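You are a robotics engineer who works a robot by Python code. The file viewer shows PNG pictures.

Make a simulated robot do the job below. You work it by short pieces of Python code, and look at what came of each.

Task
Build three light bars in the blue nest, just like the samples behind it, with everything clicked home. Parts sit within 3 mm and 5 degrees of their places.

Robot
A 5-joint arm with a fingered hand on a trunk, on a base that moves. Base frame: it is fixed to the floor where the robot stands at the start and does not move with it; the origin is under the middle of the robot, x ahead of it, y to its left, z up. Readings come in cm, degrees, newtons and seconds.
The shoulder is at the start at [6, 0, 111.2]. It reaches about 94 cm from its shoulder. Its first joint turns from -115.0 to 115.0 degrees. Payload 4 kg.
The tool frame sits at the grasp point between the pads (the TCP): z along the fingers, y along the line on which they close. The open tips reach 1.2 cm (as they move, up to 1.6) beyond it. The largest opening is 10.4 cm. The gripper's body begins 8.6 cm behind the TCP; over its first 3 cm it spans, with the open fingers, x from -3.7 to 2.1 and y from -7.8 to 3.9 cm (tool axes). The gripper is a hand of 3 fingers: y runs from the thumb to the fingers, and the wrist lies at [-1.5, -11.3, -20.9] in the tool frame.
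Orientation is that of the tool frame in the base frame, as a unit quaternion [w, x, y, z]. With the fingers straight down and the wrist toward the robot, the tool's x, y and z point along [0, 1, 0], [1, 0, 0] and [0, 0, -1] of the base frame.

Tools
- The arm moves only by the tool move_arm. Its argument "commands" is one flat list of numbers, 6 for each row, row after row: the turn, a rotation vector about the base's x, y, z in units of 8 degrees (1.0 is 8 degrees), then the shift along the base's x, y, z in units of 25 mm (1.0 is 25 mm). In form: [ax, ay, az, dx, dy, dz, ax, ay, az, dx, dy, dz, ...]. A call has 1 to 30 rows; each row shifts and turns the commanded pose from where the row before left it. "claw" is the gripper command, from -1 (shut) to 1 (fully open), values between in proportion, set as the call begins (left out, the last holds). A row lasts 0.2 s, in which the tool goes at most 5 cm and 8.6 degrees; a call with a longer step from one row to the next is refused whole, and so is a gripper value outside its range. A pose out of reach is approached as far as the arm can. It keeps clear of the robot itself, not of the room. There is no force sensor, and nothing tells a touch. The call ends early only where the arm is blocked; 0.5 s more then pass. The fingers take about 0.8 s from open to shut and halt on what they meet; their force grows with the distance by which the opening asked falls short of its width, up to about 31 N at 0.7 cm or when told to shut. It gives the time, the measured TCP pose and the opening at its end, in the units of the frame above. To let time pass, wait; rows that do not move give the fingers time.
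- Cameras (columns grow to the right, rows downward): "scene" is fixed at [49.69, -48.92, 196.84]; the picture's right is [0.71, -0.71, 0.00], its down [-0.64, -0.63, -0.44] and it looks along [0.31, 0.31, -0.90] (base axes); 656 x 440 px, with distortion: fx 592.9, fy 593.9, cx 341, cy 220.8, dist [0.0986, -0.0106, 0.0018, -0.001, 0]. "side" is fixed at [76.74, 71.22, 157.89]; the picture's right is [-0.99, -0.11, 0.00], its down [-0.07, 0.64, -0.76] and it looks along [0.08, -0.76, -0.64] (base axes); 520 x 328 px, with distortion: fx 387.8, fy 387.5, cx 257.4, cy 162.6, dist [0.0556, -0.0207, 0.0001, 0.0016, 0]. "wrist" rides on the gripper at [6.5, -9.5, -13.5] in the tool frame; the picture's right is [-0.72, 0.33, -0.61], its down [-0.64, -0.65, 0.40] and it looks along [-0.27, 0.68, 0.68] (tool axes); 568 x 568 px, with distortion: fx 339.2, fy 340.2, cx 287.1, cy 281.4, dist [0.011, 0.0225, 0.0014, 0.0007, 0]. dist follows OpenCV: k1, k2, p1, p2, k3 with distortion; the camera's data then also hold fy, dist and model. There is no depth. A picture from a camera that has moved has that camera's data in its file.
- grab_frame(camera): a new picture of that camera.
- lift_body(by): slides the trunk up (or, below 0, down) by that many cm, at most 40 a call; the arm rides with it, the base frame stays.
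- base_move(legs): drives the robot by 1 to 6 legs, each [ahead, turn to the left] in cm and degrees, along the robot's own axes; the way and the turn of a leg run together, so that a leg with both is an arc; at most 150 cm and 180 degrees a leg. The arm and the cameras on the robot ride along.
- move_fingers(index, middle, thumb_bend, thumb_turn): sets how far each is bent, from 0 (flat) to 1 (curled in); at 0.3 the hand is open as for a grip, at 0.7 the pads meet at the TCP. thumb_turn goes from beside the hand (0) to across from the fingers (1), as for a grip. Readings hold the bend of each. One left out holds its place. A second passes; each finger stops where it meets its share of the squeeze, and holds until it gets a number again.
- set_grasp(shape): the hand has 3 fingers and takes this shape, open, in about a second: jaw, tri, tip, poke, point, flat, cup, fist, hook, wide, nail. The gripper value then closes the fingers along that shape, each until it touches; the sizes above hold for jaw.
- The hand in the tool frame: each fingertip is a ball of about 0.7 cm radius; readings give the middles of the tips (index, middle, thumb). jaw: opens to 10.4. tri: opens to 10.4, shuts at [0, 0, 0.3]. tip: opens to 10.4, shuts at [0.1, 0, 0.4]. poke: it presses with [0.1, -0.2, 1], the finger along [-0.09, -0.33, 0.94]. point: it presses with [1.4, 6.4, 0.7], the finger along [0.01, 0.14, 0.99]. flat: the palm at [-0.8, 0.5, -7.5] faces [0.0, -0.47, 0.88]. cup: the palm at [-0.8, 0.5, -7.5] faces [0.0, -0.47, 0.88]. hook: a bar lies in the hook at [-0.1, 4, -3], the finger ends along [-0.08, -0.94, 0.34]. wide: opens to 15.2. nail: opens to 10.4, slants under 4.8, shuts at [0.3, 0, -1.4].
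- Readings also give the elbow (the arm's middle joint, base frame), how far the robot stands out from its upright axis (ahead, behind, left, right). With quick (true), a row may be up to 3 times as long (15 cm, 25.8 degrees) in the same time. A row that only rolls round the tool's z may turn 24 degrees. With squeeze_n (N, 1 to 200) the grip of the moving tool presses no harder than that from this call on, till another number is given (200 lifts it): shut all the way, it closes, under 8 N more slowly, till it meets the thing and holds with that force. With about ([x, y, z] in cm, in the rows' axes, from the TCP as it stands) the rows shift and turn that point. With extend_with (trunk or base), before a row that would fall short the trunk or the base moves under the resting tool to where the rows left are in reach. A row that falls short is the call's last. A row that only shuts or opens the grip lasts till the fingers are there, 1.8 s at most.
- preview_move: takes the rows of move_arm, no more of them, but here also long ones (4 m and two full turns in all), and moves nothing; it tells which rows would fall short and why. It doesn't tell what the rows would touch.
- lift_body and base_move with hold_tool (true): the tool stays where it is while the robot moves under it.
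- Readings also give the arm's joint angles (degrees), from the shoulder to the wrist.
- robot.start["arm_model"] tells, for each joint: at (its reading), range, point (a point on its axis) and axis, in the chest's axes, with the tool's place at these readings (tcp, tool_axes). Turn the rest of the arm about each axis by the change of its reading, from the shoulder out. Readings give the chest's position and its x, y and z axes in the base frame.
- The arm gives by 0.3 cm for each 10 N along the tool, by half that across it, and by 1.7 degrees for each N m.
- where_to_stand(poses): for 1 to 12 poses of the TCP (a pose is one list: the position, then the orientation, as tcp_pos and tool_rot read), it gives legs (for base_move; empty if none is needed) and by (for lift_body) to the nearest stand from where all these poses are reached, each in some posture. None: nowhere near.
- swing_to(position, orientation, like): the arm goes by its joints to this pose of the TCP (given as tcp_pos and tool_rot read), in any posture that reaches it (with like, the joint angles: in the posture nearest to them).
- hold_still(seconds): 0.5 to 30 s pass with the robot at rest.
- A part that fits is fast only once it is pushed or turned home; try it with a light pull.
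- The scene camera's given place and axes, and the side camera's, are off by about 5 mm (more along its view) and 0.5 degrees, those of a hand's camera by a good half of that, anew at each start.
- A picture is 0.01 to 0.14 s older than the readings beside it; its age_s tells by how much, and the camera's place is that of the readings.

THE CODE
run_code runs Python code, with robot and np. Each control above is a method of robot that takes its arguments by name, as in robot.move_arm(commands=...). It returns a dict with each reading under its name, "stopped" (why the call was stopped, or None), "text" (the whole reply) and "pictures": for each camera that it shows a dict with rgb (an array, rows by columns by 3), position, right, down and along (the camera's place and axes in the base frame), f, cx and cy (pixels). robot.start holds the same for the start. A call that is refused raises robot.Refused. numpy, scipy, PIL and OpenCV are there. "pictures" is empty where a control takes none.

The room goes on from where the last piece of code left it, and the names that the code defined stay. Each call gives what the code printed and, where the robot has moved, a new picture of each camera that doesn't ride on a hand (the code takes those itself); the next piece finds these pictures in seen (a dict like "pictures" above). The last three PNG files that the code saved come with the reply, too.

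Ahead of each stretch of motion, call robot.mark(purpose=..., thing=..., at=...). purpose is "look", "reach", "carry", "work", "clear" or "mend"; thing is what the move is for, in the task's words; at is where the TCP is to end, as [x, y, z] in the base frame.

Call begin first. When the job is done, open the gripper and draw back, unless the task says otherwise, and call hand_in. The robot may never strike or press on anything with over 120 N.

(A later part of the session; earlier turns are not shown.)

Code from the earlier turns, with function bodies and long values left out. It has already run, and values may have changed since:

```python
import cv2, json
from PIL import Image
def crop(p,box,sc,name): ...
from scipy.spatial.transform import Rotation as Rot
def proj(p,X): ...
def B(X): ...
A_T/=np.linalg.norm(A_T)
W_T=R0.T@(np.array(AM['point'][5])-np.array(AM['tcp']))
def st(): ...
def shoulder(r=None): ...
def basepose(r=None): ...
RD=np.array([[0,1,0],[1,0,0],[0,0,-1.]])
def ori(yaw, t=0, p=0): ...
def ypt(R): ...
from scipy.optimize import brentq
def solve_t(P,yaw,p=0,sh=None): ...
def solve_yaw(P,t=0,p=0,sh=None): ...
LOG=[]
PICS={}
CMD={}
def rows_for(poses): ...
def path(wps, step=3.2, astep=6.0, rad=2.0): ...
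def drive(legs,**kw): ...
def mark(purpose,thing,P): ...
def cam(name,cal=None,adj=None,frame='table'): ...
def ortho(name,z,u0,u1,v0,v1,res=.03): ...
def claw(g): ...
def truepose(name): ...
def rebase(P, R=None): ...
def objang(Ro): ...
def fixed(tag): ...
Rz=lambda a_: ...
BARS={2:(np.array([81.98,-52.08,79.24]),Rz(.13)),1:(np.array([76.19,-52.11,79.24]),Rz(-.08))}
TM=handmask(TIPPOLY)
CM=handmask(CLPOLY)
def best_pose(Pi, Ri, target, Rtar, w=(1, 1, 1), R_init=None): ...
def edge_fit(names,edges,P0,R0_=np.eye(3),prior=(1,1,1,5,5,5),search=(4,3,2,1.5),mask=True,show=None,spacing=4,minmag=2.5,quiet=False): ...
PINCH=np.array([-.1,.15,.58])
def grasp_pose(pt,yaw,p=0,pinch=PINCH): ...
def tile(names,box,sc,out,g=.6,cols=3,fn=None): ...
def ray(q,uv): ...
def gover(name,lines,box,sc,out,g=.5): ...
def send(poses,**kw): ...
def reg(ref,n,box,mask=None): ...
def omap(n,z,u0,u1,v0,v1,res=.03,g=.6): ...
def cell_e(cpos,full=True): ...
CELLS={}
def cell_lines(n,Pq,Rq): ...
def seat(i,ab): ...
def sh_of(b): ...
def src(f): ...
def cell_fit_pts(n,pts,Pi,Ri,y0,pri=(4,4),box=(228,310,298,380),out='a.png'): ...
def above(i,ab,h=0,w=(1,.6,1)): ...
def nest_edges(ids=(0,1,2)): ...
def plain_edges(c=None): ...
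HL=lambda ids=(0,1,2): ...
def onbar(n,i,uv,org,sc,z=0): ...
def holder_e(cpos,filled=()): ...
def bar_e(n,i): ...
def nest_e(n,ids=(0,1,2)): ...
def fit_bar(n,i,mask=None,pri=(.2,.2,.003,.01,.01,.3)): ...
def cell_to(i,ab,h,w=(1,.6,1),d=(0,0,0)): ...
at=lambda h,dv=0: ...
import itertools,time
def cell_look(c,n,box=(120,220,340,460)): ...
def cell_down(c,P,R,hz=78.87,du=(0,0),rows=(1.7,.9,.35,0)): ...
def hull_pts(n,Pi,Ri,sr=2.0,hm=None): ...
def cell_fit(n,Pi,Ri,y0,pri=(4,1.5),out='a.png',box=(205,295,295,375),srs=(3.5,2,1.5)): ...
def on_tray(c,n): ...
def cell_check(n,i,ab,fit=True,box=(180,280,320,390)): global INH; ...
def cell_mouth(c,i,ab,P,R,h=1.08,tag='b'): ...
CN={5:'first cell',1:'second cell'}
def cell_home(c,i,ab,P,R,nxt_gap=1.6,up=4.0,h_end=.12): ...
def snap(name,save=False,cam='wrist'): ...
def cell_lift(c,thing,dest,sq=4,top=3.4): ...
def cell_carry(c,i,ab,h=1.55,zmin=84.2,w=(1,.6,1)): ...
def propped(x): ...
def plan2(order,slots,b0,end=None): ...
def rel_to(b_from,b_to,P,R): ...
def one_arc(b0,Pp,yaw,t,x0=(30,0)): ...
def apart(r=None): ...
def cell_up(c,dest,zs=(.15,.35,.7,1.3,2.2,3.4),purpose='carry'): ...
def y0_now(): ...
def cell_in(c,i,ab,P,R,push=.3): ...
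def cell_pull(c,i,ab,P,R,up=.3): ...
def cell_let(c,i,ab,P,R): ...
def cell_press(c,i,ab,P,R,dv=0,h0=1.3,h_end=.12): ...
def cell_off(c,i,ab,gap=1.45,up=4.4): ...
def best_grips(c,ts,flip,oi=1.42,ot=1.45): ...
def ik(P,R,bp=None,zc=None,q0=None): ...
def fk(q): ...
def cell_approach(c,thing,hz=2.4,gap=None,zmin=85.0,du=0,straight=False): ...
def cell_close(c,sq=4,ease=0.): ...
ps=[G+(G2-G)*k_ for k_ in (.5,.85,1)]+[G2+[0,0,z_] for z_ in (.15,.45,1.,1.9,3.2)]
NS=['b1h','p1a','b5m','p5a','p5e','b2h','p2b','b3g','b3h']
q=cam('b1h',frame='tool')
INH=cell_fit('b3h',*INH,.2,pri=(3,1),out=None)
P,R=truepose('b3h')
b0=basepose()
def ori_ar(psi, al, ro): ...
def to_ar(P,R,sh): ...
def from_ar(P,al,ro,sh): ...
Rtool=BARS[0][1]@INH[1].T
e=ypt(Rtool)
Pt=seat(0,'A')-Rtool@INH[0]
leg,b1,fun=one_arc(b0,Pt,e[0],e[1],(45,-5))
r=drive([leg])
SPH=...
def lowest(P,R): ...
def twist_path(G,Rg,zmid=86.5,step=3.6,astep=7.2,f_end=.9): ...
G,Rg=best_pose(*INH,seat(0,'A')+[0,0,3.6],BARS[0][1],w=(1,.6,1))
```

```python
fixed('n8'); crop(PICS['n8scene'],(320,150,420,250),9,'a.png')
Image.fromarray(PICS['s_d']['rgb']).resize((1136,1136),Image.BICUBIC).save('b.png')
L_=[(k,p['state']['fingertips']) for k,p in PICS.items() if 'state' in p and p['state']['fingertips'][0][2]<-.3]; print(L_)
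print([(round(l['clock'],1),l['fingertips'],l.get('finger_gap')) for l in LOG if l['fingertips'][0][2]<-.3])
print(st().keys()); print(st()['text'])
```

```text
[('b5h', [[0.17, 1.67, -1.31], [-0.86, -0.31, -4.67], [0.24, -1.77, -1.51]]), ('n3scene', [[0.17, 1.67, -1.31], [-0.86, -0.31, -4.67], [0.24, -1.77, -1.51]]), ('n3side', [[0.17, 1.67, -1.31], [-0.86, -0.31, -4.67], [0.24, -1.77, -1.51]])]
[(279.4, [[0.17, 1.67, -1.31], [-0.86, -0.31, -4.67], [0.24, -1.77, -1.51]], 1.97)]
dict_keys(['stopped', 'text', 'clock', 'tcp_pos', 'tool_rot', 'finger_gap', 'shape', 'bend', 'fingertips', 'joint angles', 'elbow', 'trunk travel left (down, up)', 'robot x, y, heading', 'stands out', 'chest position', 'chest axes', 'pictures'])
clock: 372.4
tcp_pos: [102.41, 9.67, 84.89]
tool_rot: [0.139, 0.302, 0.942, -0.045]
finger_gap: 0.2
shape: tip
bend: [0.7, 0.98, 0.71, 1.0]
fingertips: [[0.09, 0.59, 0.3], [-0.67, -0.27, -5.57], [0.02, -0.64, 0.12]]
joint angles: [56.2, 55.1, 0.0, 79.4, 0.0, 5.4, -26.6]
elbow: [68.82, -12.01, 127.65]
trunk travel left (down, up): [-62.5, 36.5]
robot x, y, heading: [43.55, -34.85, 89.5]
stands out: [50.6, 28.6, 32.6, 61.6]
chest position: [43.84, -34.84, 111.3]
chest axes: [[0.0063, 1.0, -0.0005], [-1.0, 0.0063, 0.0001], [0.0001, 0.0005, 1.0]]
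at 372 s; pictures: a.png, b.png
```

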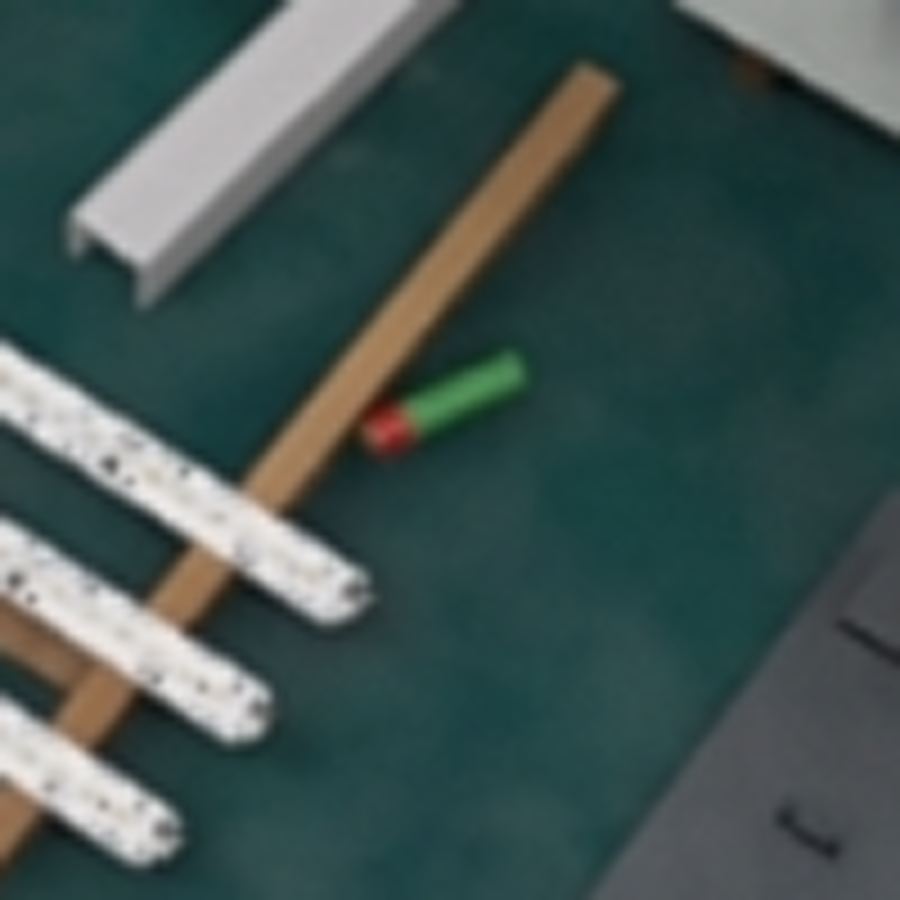

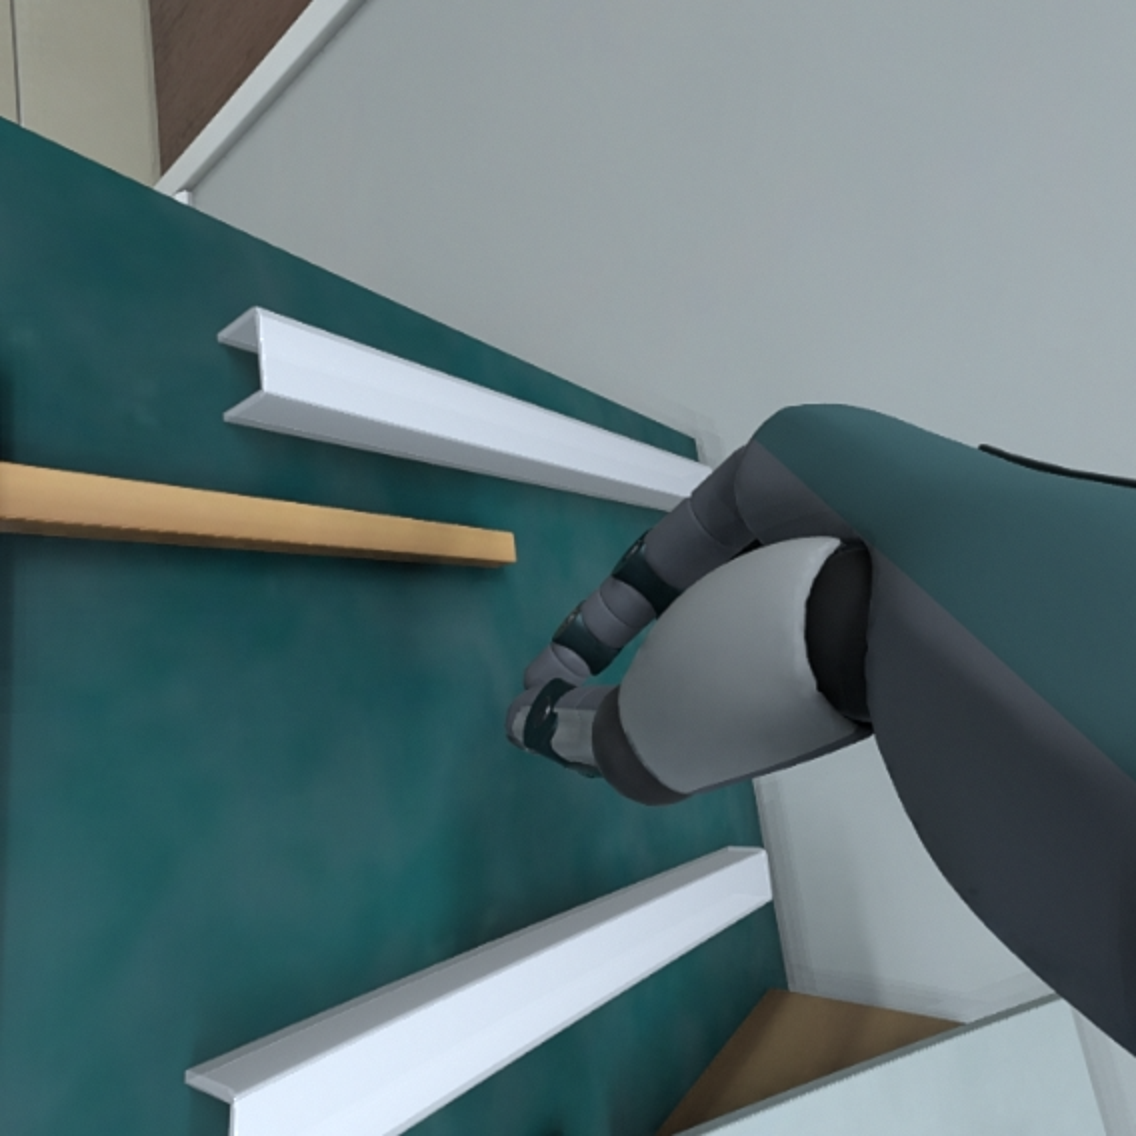

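```python
def onplane(n,uv,org,sc,z):
    q=cam(n); d=ray(q,(np.array(uv)+.5)/sc-.5+org); return q['position']+d*(z-q['position'][2])/d[2]
e1=onplane('n8scene',(368,437),(320,150),9,78.68); e2=onplane('n8scene',(522,368),(320,150),9,78.68); print(e1,e2,np.linalg.norm(e1-e2),np.degrees(np.arctan2(*(e1-e2)[[0,1]]*[1,-1])))
for uv in ((580,62),(617,82),(240,482),(280,508),(330,625),(372,590)): print(uv,onplane('n8scene',uv,(320,150),9,79.25))
tile(['b5h','b3a'],(180,220,460,440),2,'a.png',g=.7,cols=2)
Image.fromarray(cv2.resize(PICS['b5h']['rgb'][220:440,180:460],None,fx=4,fy=4,interpolation=cv2.INTER_CUBIC)).save('b.png')
P,R=truepose('b5h'); print(P,ypt(R)); c_=proj(cam('n3side'),[P])[0].astype(int); crop(PICS['n3side'],(c_[0]-30,c_[1]-40,c_[0]+30,c_[1]+15),16,'c.png')
```

```text
[ 96.58 -23.48  78.68] [100.51 -25.51  78.68] 4.426912555768458 -117.36167730860774
(580, 62) [108.66 -21.77  79.25]
(617, 82) [108.72 -22.89  79.25]
(240, 482) [ 93.39 -21.77  79.25]
(280, 508) [ 93.37 -23.01  79.25]
(330, 625) [ 91.43 -25.89  79.25]
(372, 590) [ 92.83 -26.18  79.25]
[ 94.26 -57.37  83.12] [33.02  5.08  0.21]
at 372 s; pictures: a.png, b.png, c.png
```

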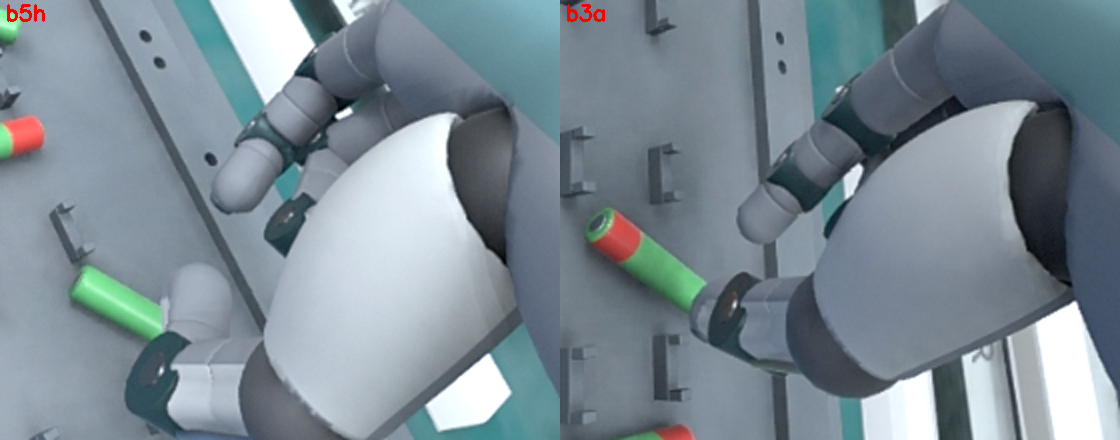

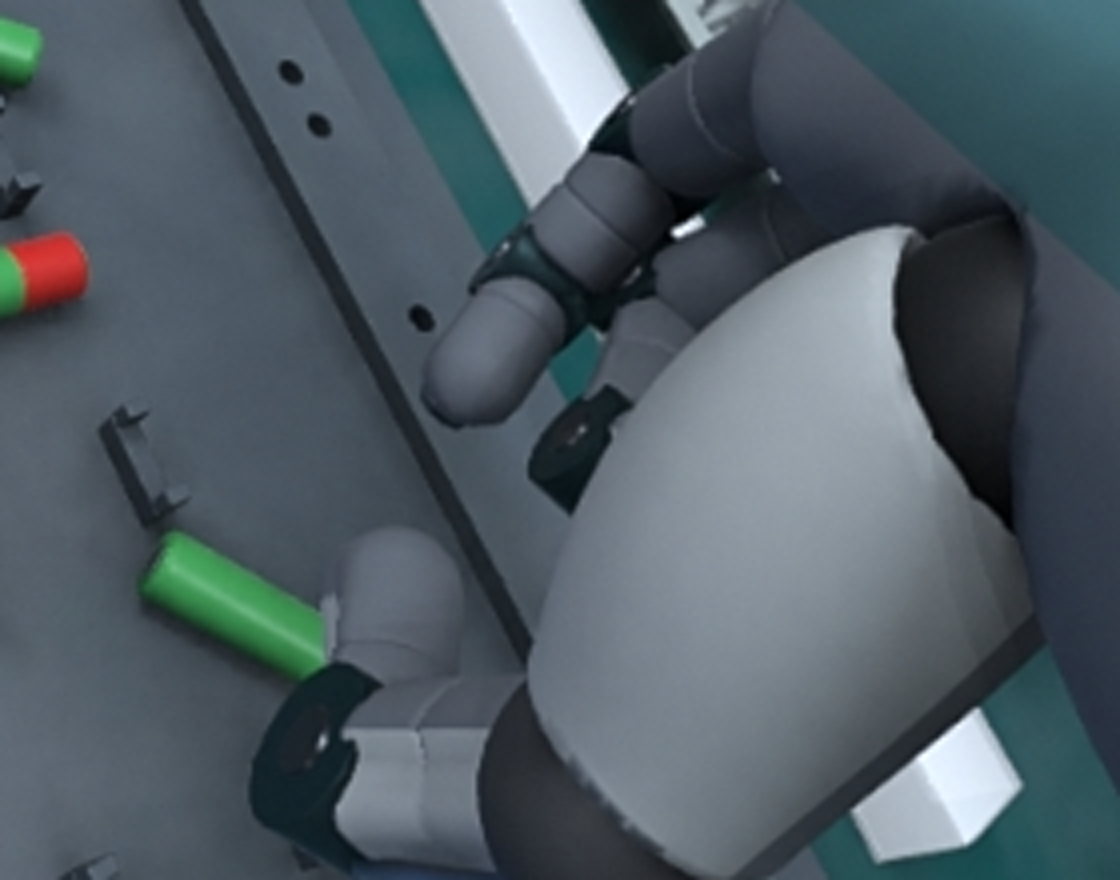

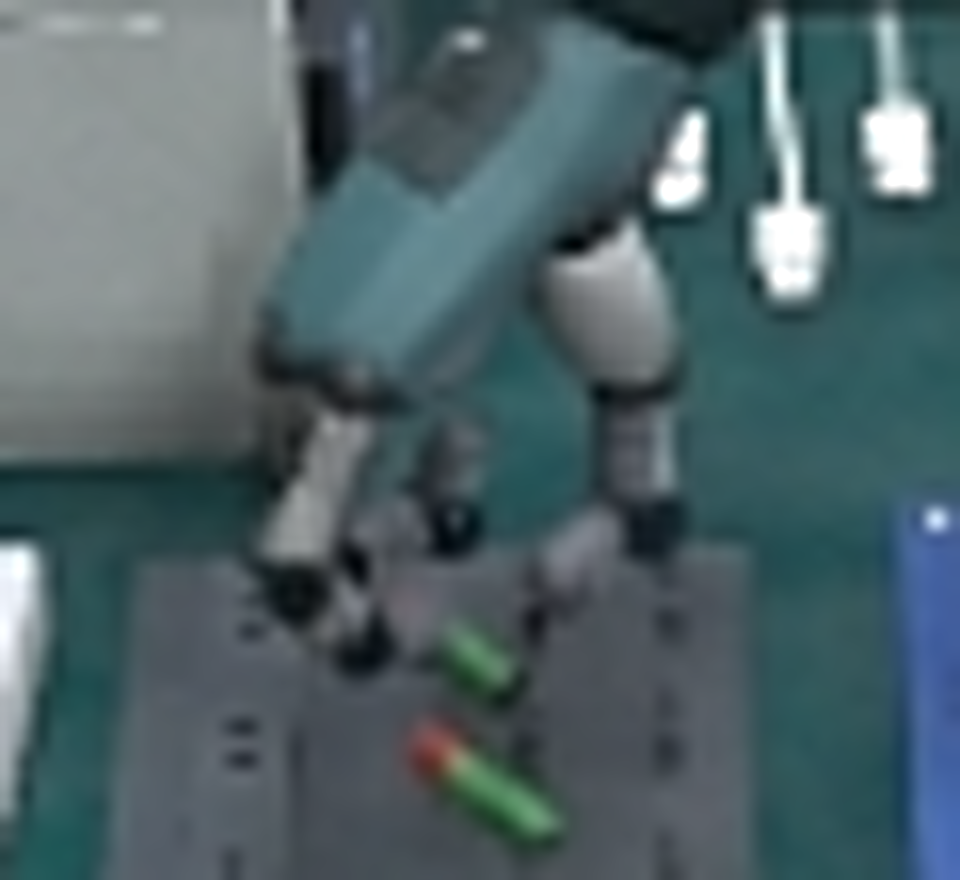

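```python
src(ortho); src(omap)
for k in ('s_a','s_b','s_c','s_d'): print(k,truepose(k)[0],ypt(truepose(k)[1]),cam(k)['position'])
tile(['s_b','s_c'],(0,0,568,568),1.5 if False else 1,'a.png',g=.8,cols=2)
im=np.concatenate([cv2.resize(PICS[k]['rgb'],None,fx=1.5,fy=1.5,interpolation=cv2.INTER_CUBIC) for k in ('s_b','s_c')],1); Image.fromarray(im).save('a.png')
```

```text
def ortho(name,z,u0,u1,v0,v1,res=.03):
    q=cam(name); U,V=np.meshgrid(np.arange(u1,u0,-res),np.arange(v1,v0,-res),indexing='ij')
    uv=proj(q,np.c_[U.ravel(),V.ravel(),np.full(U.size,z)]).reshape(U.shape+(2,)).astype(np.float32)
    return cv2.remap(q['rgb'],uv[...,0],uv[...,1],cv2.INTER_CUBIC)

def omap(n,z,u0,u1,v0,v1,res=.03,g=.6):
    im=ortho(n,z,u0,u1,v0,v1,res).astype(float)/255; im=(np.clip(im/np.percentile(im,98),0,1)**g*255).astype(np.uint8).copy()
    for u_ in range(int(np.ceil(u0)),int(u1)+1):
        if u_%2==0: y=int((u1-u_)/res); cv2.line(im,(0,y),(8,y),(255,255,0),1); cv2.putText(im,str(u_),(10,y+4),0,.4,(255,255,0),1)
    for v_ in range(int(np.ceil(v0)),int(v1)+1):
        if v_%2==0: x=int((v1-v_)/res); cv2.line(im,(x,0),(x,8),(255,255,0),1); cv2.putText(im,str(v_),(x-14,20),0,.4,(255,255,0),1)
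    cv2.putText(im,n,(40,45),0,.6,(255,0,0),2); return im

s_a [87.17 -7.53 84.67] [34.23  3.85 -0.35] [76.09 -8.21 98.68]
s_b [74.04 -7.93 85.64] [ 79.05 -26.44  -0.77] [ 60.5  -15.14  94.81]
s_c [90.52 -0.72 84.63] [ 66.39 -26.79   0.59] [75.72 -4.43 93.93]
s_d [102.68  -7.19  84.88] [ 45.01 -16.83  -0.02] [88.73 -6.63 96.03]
at 372 s; pictures: a.png
```

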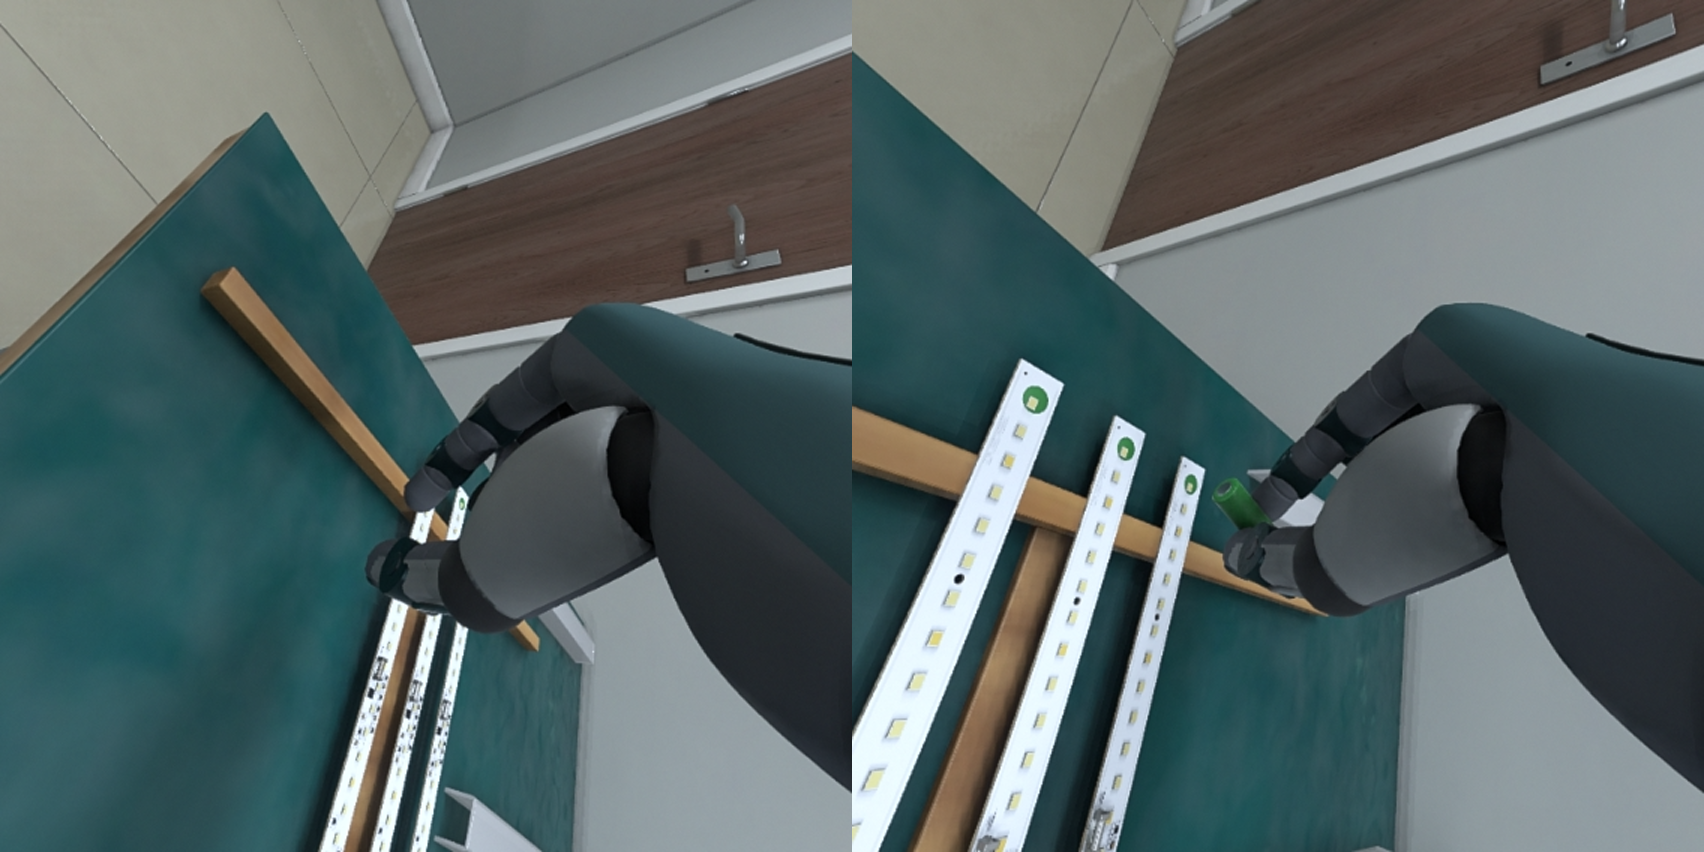

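```python
b0=basepose(); Rtool=ori(180,-8.5); Pt=seat(0,'A')+[0,0,.8]
leg,b1,fun=one_arc(b0,Pt,180,-8.5,(-10,0)); print(leg,b1,ik(Pt,Rtool,b1),solve_yaw([97.4,-25.5,79.4],-8.5,0,sh_of(b1)))
CELLS[3]=np.array([98.55,-24.5,-117.4])
IB=np.array([100.5,-24.1,79.0]); ywf=24.; Cf=IB-1.9*Rz(ywf)@[1,0,0]
mark('mend',CN[3],Cf+[0,0,.6])
r=drive([leg])
G,Rg=grasp_pose(Cf+[0,0,2.8],ywf,0); print(G,ypt(Rg))
ps=path([(G+[.5,2,1.8],ypt(Rg)[1],0),(G,ypt(Rg)[1],0)],step=3.5,astep=7,rad=2)
pv=robot.preview_move(commands=rows_for(ps))['text']; assert pv.startswith('every'),pv
r=send(ps,claw=claw(2.5)); print(r['fingertips']); snap('d3a')
Image.fromarray(PICS['d3a']['rgb']).resize((1136,1136),Image.BICUBIC).save('a.png')
```

```text
[-8.67  0.  ] [ 36.09 -50.07  80.24] (array([ 91.36,  46.1 , 108.66,  63.06, 166.04]), np.float64(0.0018223671573037326)) 27.74477652990155
t=374.0 P=[101.17 -15.99  84.86] ypt=[ 45.1 -16.8   0. ] err=[0. 0. 0.] gap=0.2 base=[ 36.03 -50.12  80.22] zc=111.11 stop=None
[ 98.56 -24.79  82.37] [24.   -5.55  0.  ]
t=375.4 P=[ 98.54 -24.65  82.46] ypt=[24.2 -5.3  0. ] err=[-0.03  0.14  0.09] gap=2.09 base=[ 36.02 -50.14  80.22] zc=111.11 stop=None
[[-0.08, 1.88, 0.4], [-0.91, -0.39, -4.72], [-0.03, -2.04, 0.31]]
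at 375 s; pictures: scene, side, a.png
```

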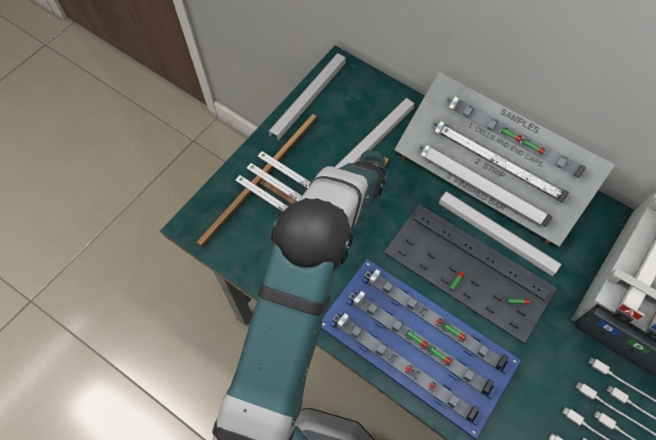

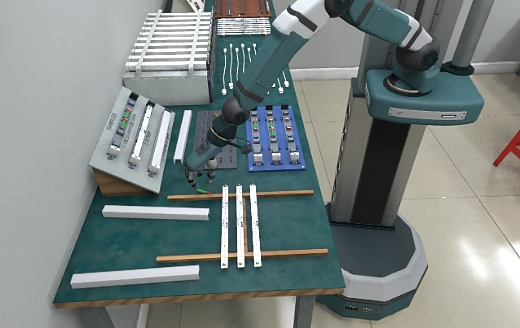

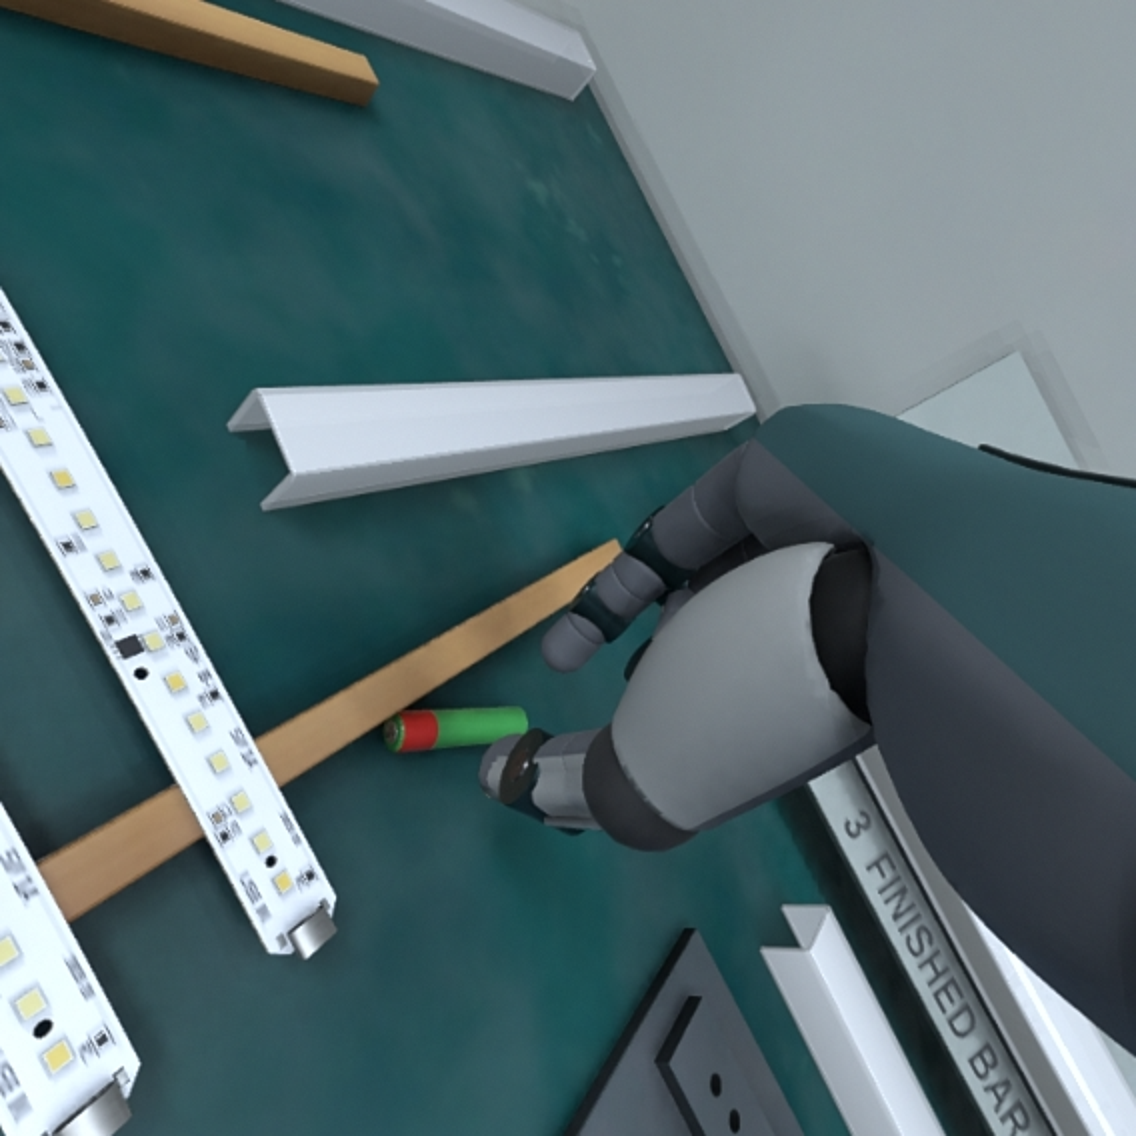

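```python
n='d3a'
print('tray corner',onplane('b1a',(567,208),(120,220),5,78.5),onplane('b2a',(677,35),(120,220),5,78.5),onplane(n,(692,929),(0,0),2,78.5))
print('rail end',onplane('b1a',(468,425),(120,220),5,78.5),onplane('b2a',(612,223),(120,220),5,78.5),onplane(n,(656,1060),(0,0),2,78.5))
print('holes',onplane('b1a',(642,444),(120,220),5,79.15),onplane('b2a',(766,232),(120,220),5,79.15),onplane(n,(715,1084),(0,0),2,79.15))
for uv in ((250,740),(620,538),(282,787),(560,608),(37,860),(72,920)): print(uv,onplane(n,uv,(0,0),2,79.25))
Pq,Rq=edge_fit(n,cell_e,[98.55,-24.5,78.68],Rz(-117.4),prior=(.6,.6,.02,.1,.05,4),mask=TM,spacing=1.5,search=(8,6,3,2,1.5))
gover(n,cell_lines(n,Pq,Rq),(150,290,320,430),6,'a.png',g=.8)
```

```text
tray corner [103.07 -34.89  78.5 ] [103.1  -34.95  78.5 ] [103.01 -34.86  78.5 ]
rail end [ 99.03 -35.9   78.5 ] [ 99.08 -35.88  78.5 ] [ 99.17 -36.08  78.5 ]
holes [100.14 -37.73  79.15] [100.15 -37.75  79.15] [100.22 -37.82  79.15]
(250, 740) [ 92.98 -21.74  79.25]
(620, 538) [108.86 -21.87  79.25]
(282, 787) [ 93.1  -23.01  79.25]
(560, 608) [103.85 -22.96  79.25]
(37, 860) [ 89.04 -21.76  79.25]
(72, 920) [ 89.06 -22.98  79.25]
fit [ 98.37 -24.38  78.68] angles [-116.73   -0.      0.  ] n 83 med 0.22 sd [0.02 0.01 0.02 0.1  0.05 0.24]
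at 375 s; pictures: a.png
```

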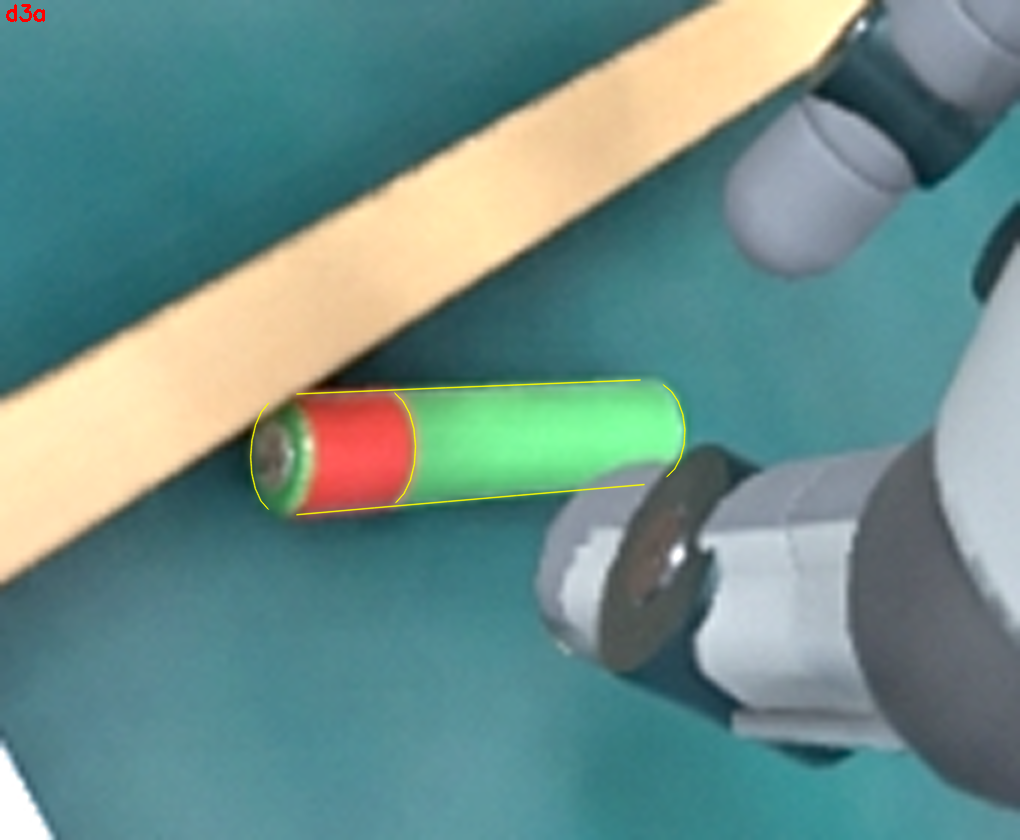

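```python
CELLS[3]=np.array([98.37,-24.38,-116.7]); P,R=truepose('d3a'); rebase(P,R)
IDX=np.array([0,2.09,.56])
def pose_for(pt,off,t,p=0):
    G=np.array(pt,float)
    for _ in range(3): Rg=ori(solve_yaw(G,t,p),t,p); G=np.array(pt)-Rg@off
    return G,Rg
Rr=np.array([96.45,-23.4]); IB=np.array([100.55,-24.14]); ps=[pose_for([*IB,z_],IDX,-5.5) for z_ in (80.6,79.7,79.2,79.06)]
for k_ in range(1,7):
    x=k_/6; ps.append(pose_for([*(Rr+Rz(-36*x)[:2,:2]@(IB-Rr)),79.05],IDX,-5.5-3*x))
mark('mend',CN[3],ps[-1][0])
r=send(ps); print(r['fingertips']); n='d3b'; snap(n); P,R=truepose(n); print(P+R@IDX)
Image.fromarray(cv2.resize(PICS[n]['rgb'][220:440,140:360],None,fx=5,fy=5,interpolation=cv2.INTER_CUBIC)).save('a.png')
```

```text
t=377.8 P=[ 97.27 -27.4   79.57] ypt=[26.1 -8.4 -0.2] err=[-0.15 -0.15 -0.03] gap=2.11 base=[ 36.03 -50.14  80.22] zc=111.11 stop=None
[[-0.08, 1.88, 0.4], [-0.91, -0.39, -4.72], [-0.03, -2.04, 0.31]]
[ 99.31 -26.57  78.99]
at 378 s; pictures: scene, side, a.png
```

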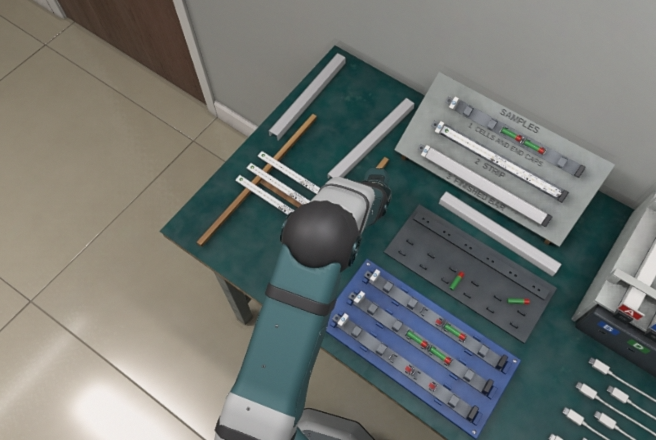

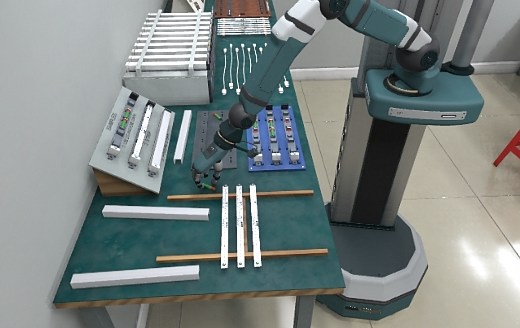

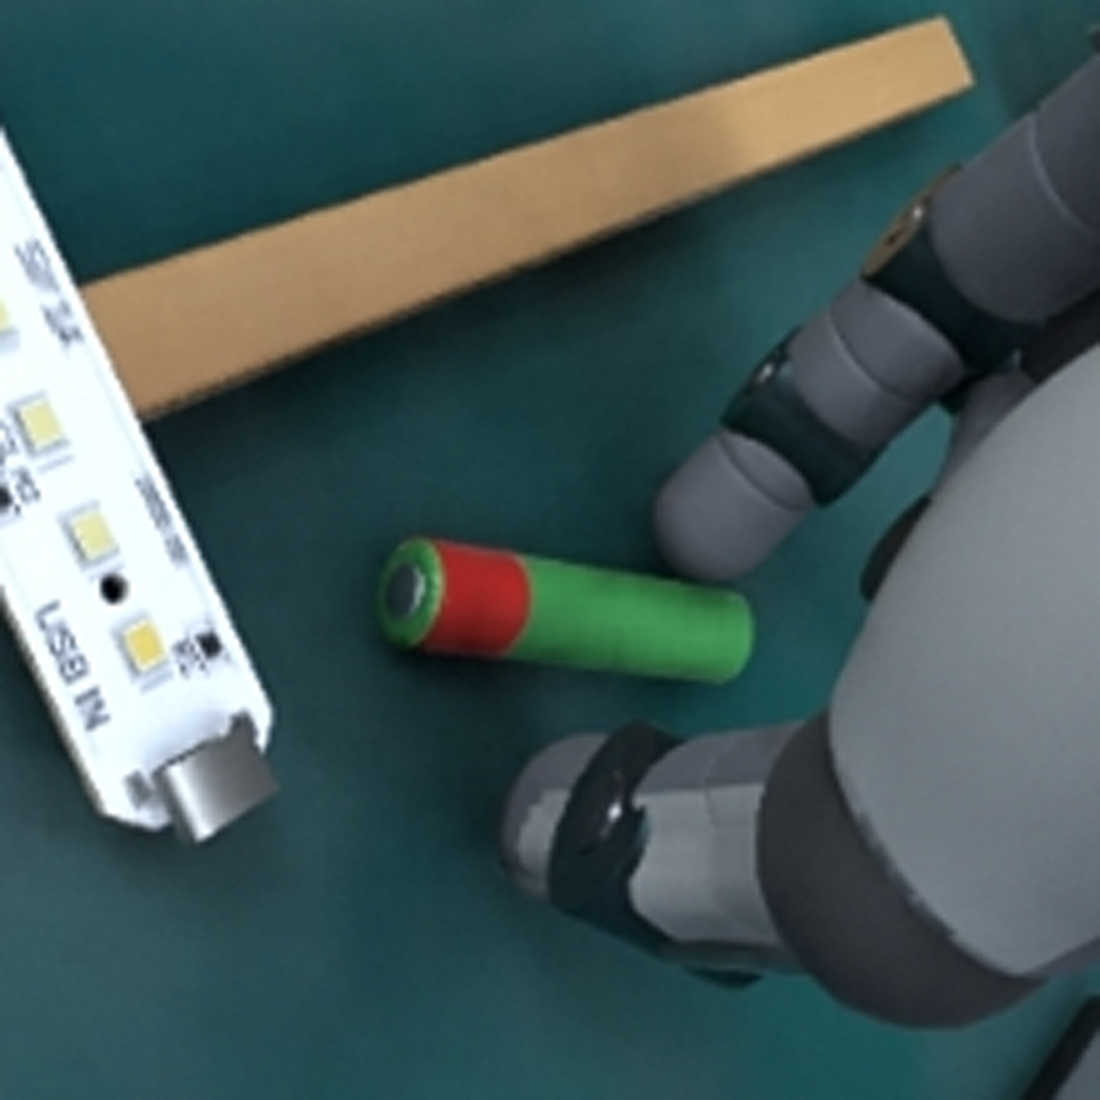

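```python
n='d3b'; q=cam(n)
e1=onplane(n,(405,592),(140,220),5,78.68); e2=onplane(n,(742,637),(140,220),5,78.68); g0=np.degrees(np.arctan2(*(e1-e2)[[0,1]]*[1,-1])); print(e1,e2,g0)
Pq,Rq=edge_fit(n,cell_e,(e1+e2)/2,Rz(g0),prior=(.6,.6,.02,.1,.05,4),mask=np.zeros((568,568),np.uint8),spacing=1.5,search=(4,3,2,1.5))
for uv in ((148,420),(972,83),(945,15),(90,285)): print(onplane(n,uv,(140,220),5,79.25))
print(R.T@(Pq-P)); gover(n,cell_lines(n,Pq,Rq),(190,290,320,400),8,'a.png',g=.8)
```

```text
[ 95.2  -25.5   78.68] [ 99.2  -27.88  78.68] -120.72650989128418
fit [ 97.09 -26.62  78.66] angles [-121.2    -0.02    0.01] n 107 med 0.18 sd [0.02 0.01 0.02 0.1  0.05 0.17]
[ 93.12 -23.1   79.25]
[108.44 -22.97  79.25]
[108.54 -21.84  79.25]
[ 93.17 -21.87  79.25]
[0.97 0.08 0.74]
at 378 s; pictures: a.png
```

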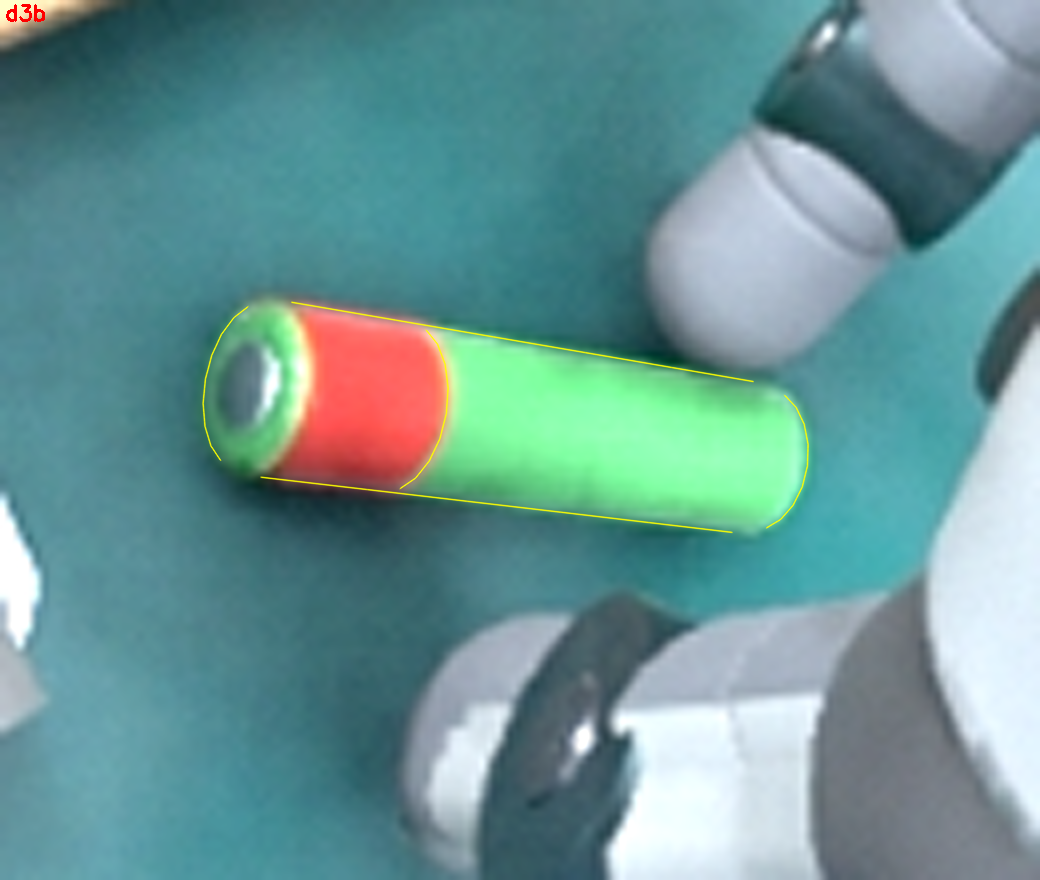

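```python
CELLS[3]=np.r_[Pq[:2],objang(Rq)[0]]; rebase(P,R)
G,Rg=pose_for([*Pq[:2],78.92],PINCH,-8.5); mark('mend',CN[3],G); print(G-P,ypt(Rg))
r=send([((P+G)/2+[0,0,.05],Rg),(G,Rg)])
r=send([(G,Rg)]*4,claw=-1,squeeze_n=4); print(r['fingertips'],apart()); n='d3c'; snap(n); P,R=truepose(n); print(P+R@PINCH,P-G)
Image.fromarray(cv2.resize(PICS[n]['rgb'][270:410,180:330],None,fx=7,fy=7,interpolation=cv2.INTER_CUBIC)).save('a.png')
```

```text
[-0.51  0.9  -0.05] [27.02 -8.5   0.  ]
t=378.6 P=[ 96.83 -26.44  79.46] ypt=[27.  -8.4  0. ] err=[-0.04  0.08 -0.02] gap=2.11 base=[ 36.03 -50.14  80.22] zc=111.11 stop=None
t=380.3 P=[ 96.78 -26.52  79.71] ypt=[27.  -8.4  0.1] err=[-0.1  -0.    0.23] gap=0.0 base=[ 35.99 -50.14  80.22] zc=111.12 stop=None
[[0.16, 0.65, 0.38], [-0.91, -0.31, -5.43], [0.03, -0.79, 0.27]] 1.44
[ 97.01 -26.65  79.12] [-0.08 -0.03  0.2 ]
at 380 s; pictures: scene, side, a.png
```

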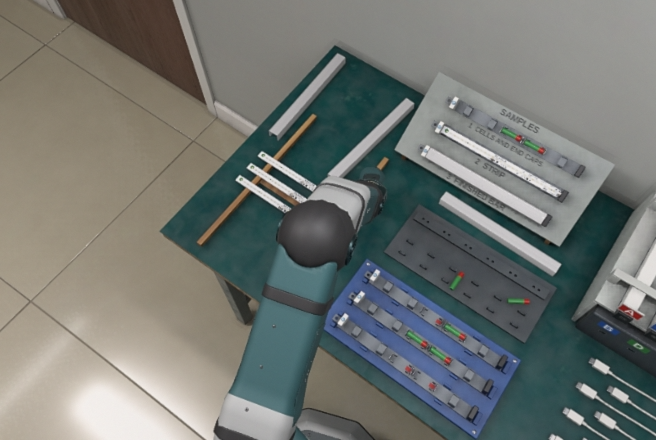

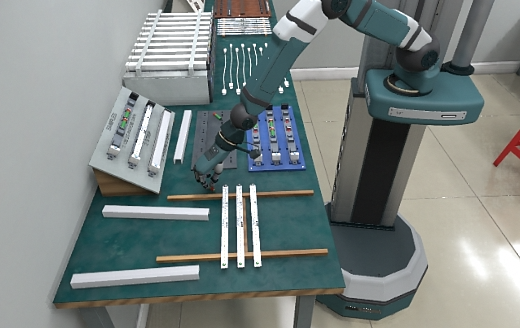

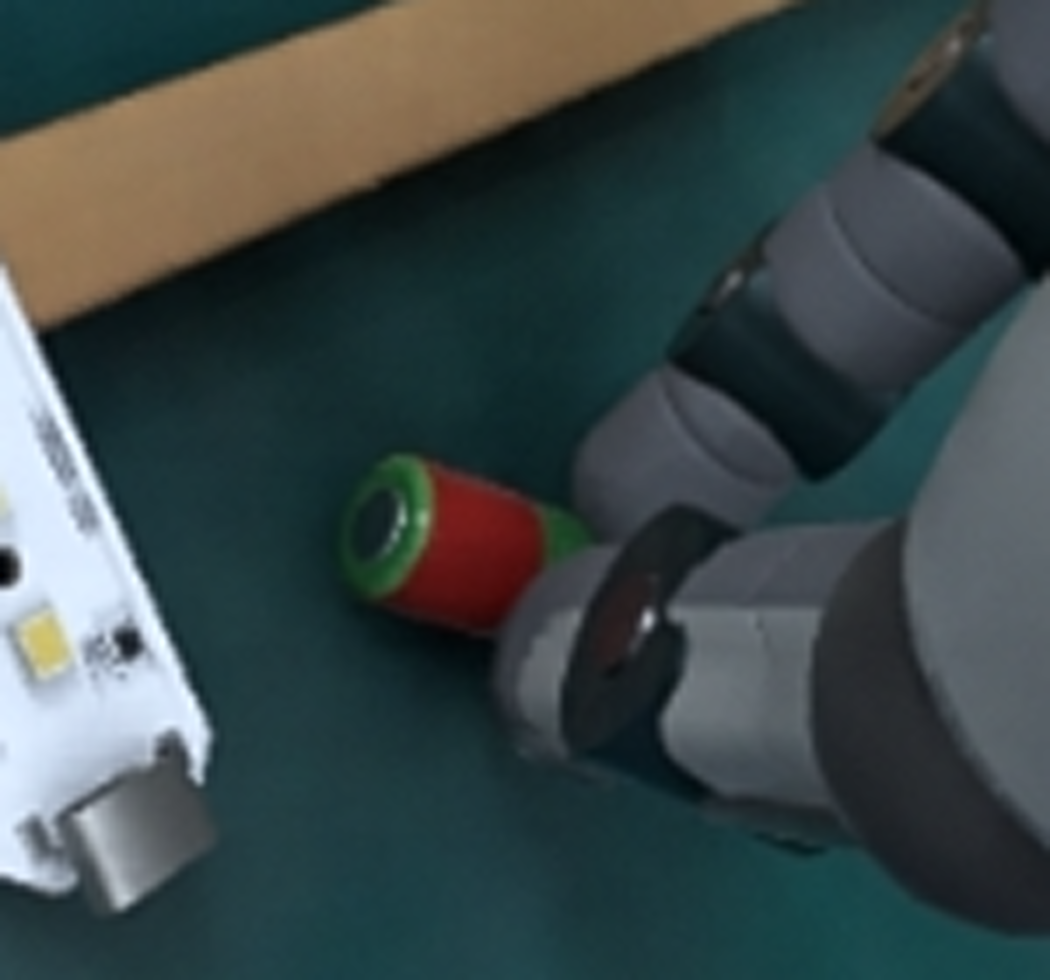

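```python
n='d3c'; P,R=truepose(n)
Pq,Rq=edge_fit(n,cell_e,[96.95,-26.7,78.67],Rz(-130),prior=(.6,.6,.02,.1,.05,8),mask=CM,spacing=1.2,search=(6,4,3,2,1.5))
print(R.T@(Pq-P)); gover(n,cell_lines(n,Pq,Rq),(200,300,320,400),8,'a.png',g=.8)
for yw in (10,0,-5,-10,-15): print(yw,solve_t([96.7,-27.8,79.6],yw,0))
print([solve_yaw([96.7,-28,78],t_,0) for t_ in (0,-2,-4,-6)])
```

```text
fit [ 96.93 -26.7   78.67] angles [-130.12   -0.      0.  ] n 52 med 0.18 sd [0.02 0.02 0.02 0.1  0.05 0.71]
[-0.04  0.06  1.03]
10 2.8159556205522738
0 10.113843290386423
-5 14.035928505083632
-10 18.268304596384972
-15 22.94925984795695
[13.812920085092937, 16.65708177694089, 19.48989493837383, 22.295736192181884]
at 380 s; pictures: a.png
```

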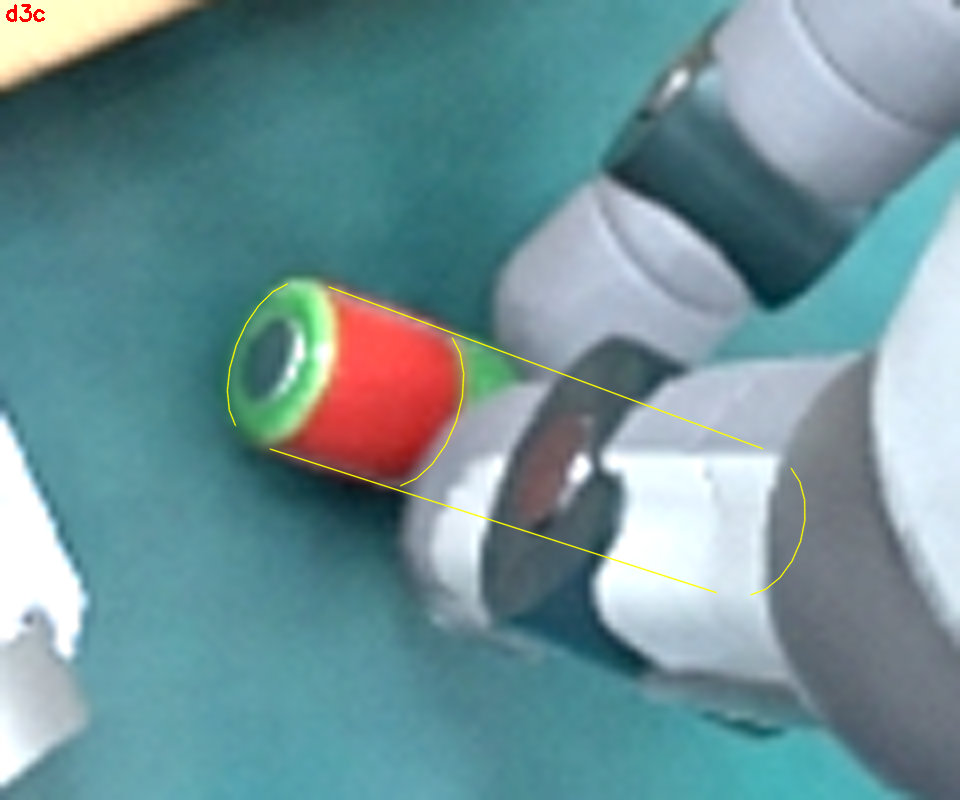

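```python
CELLS[3]=np.r_[Pq[:2],objang(Rq)[0]]
G,Rg=pose_for([*Pq[:2],78.72],PINCH,-8.5)
r=send([(CMD['P']+[0,0,.25],CMD['R'])]*2,claw=claw(1.4)); print(r['fingertips'])
r=send([(G+[0,0,.2],Rg),(G,Rg)]); print(r['fingertips'],apart()); n='d3d'; snap(n); P,R=truepose(n); print(P+R@PINCH,P-G)
Pq,Rq=edge_fit(n,cell_e,Pq,Rq,prior=(.6,.6,.02,.1,.05,8),mask=TM,spacing=1.2,search=(6,4,3,2,1.5))
print(R.T@(Pq-P)); gover(n,cell_lines(n,Pq,Rq),(200,290,320,400),8,'a.png',g=.8)
```

```text
t=381.2 P=[ 96.78 -26.51  79.71] ypt=[27.  -8.3  0.2] err=[-0.1   0.01 -0.02] gap=1.44 base=[ 36.03 -50.14  80.22] zc=111.11 stop=None
[[-0.01, 1.51, 0.41], [-0.85, -0.32, -5.17], [-0.04, -1.56, 0.31]]
t=381.9 P=[ 96.69 -26.44  79.18] ypt=[27.  -8.4  0.1] err=[-0.03  0.16 -0.1 ] gap=1.38 base=[ 36.03 -50.14  80.22] zc=111.11 stop=None
[[0.2, 1.34, 0.43], [-0.96, -0.32, -4.79], [-0.04, -1.56, 0.31]] 2.9000000000000004
[ 96.95 -26.55  78.61] [ 0.02  0.15 -0.11]
fit [ 96.89 -26.6   78.66] angles [-129.46    0.     -0.  ] n 88 med 0.13 sd [0.02 0.01 0.02 0.1  0.05 0.19]
[-0.12  0.07  0.54]
at 382 s; pictures: scene, side, a.png
```

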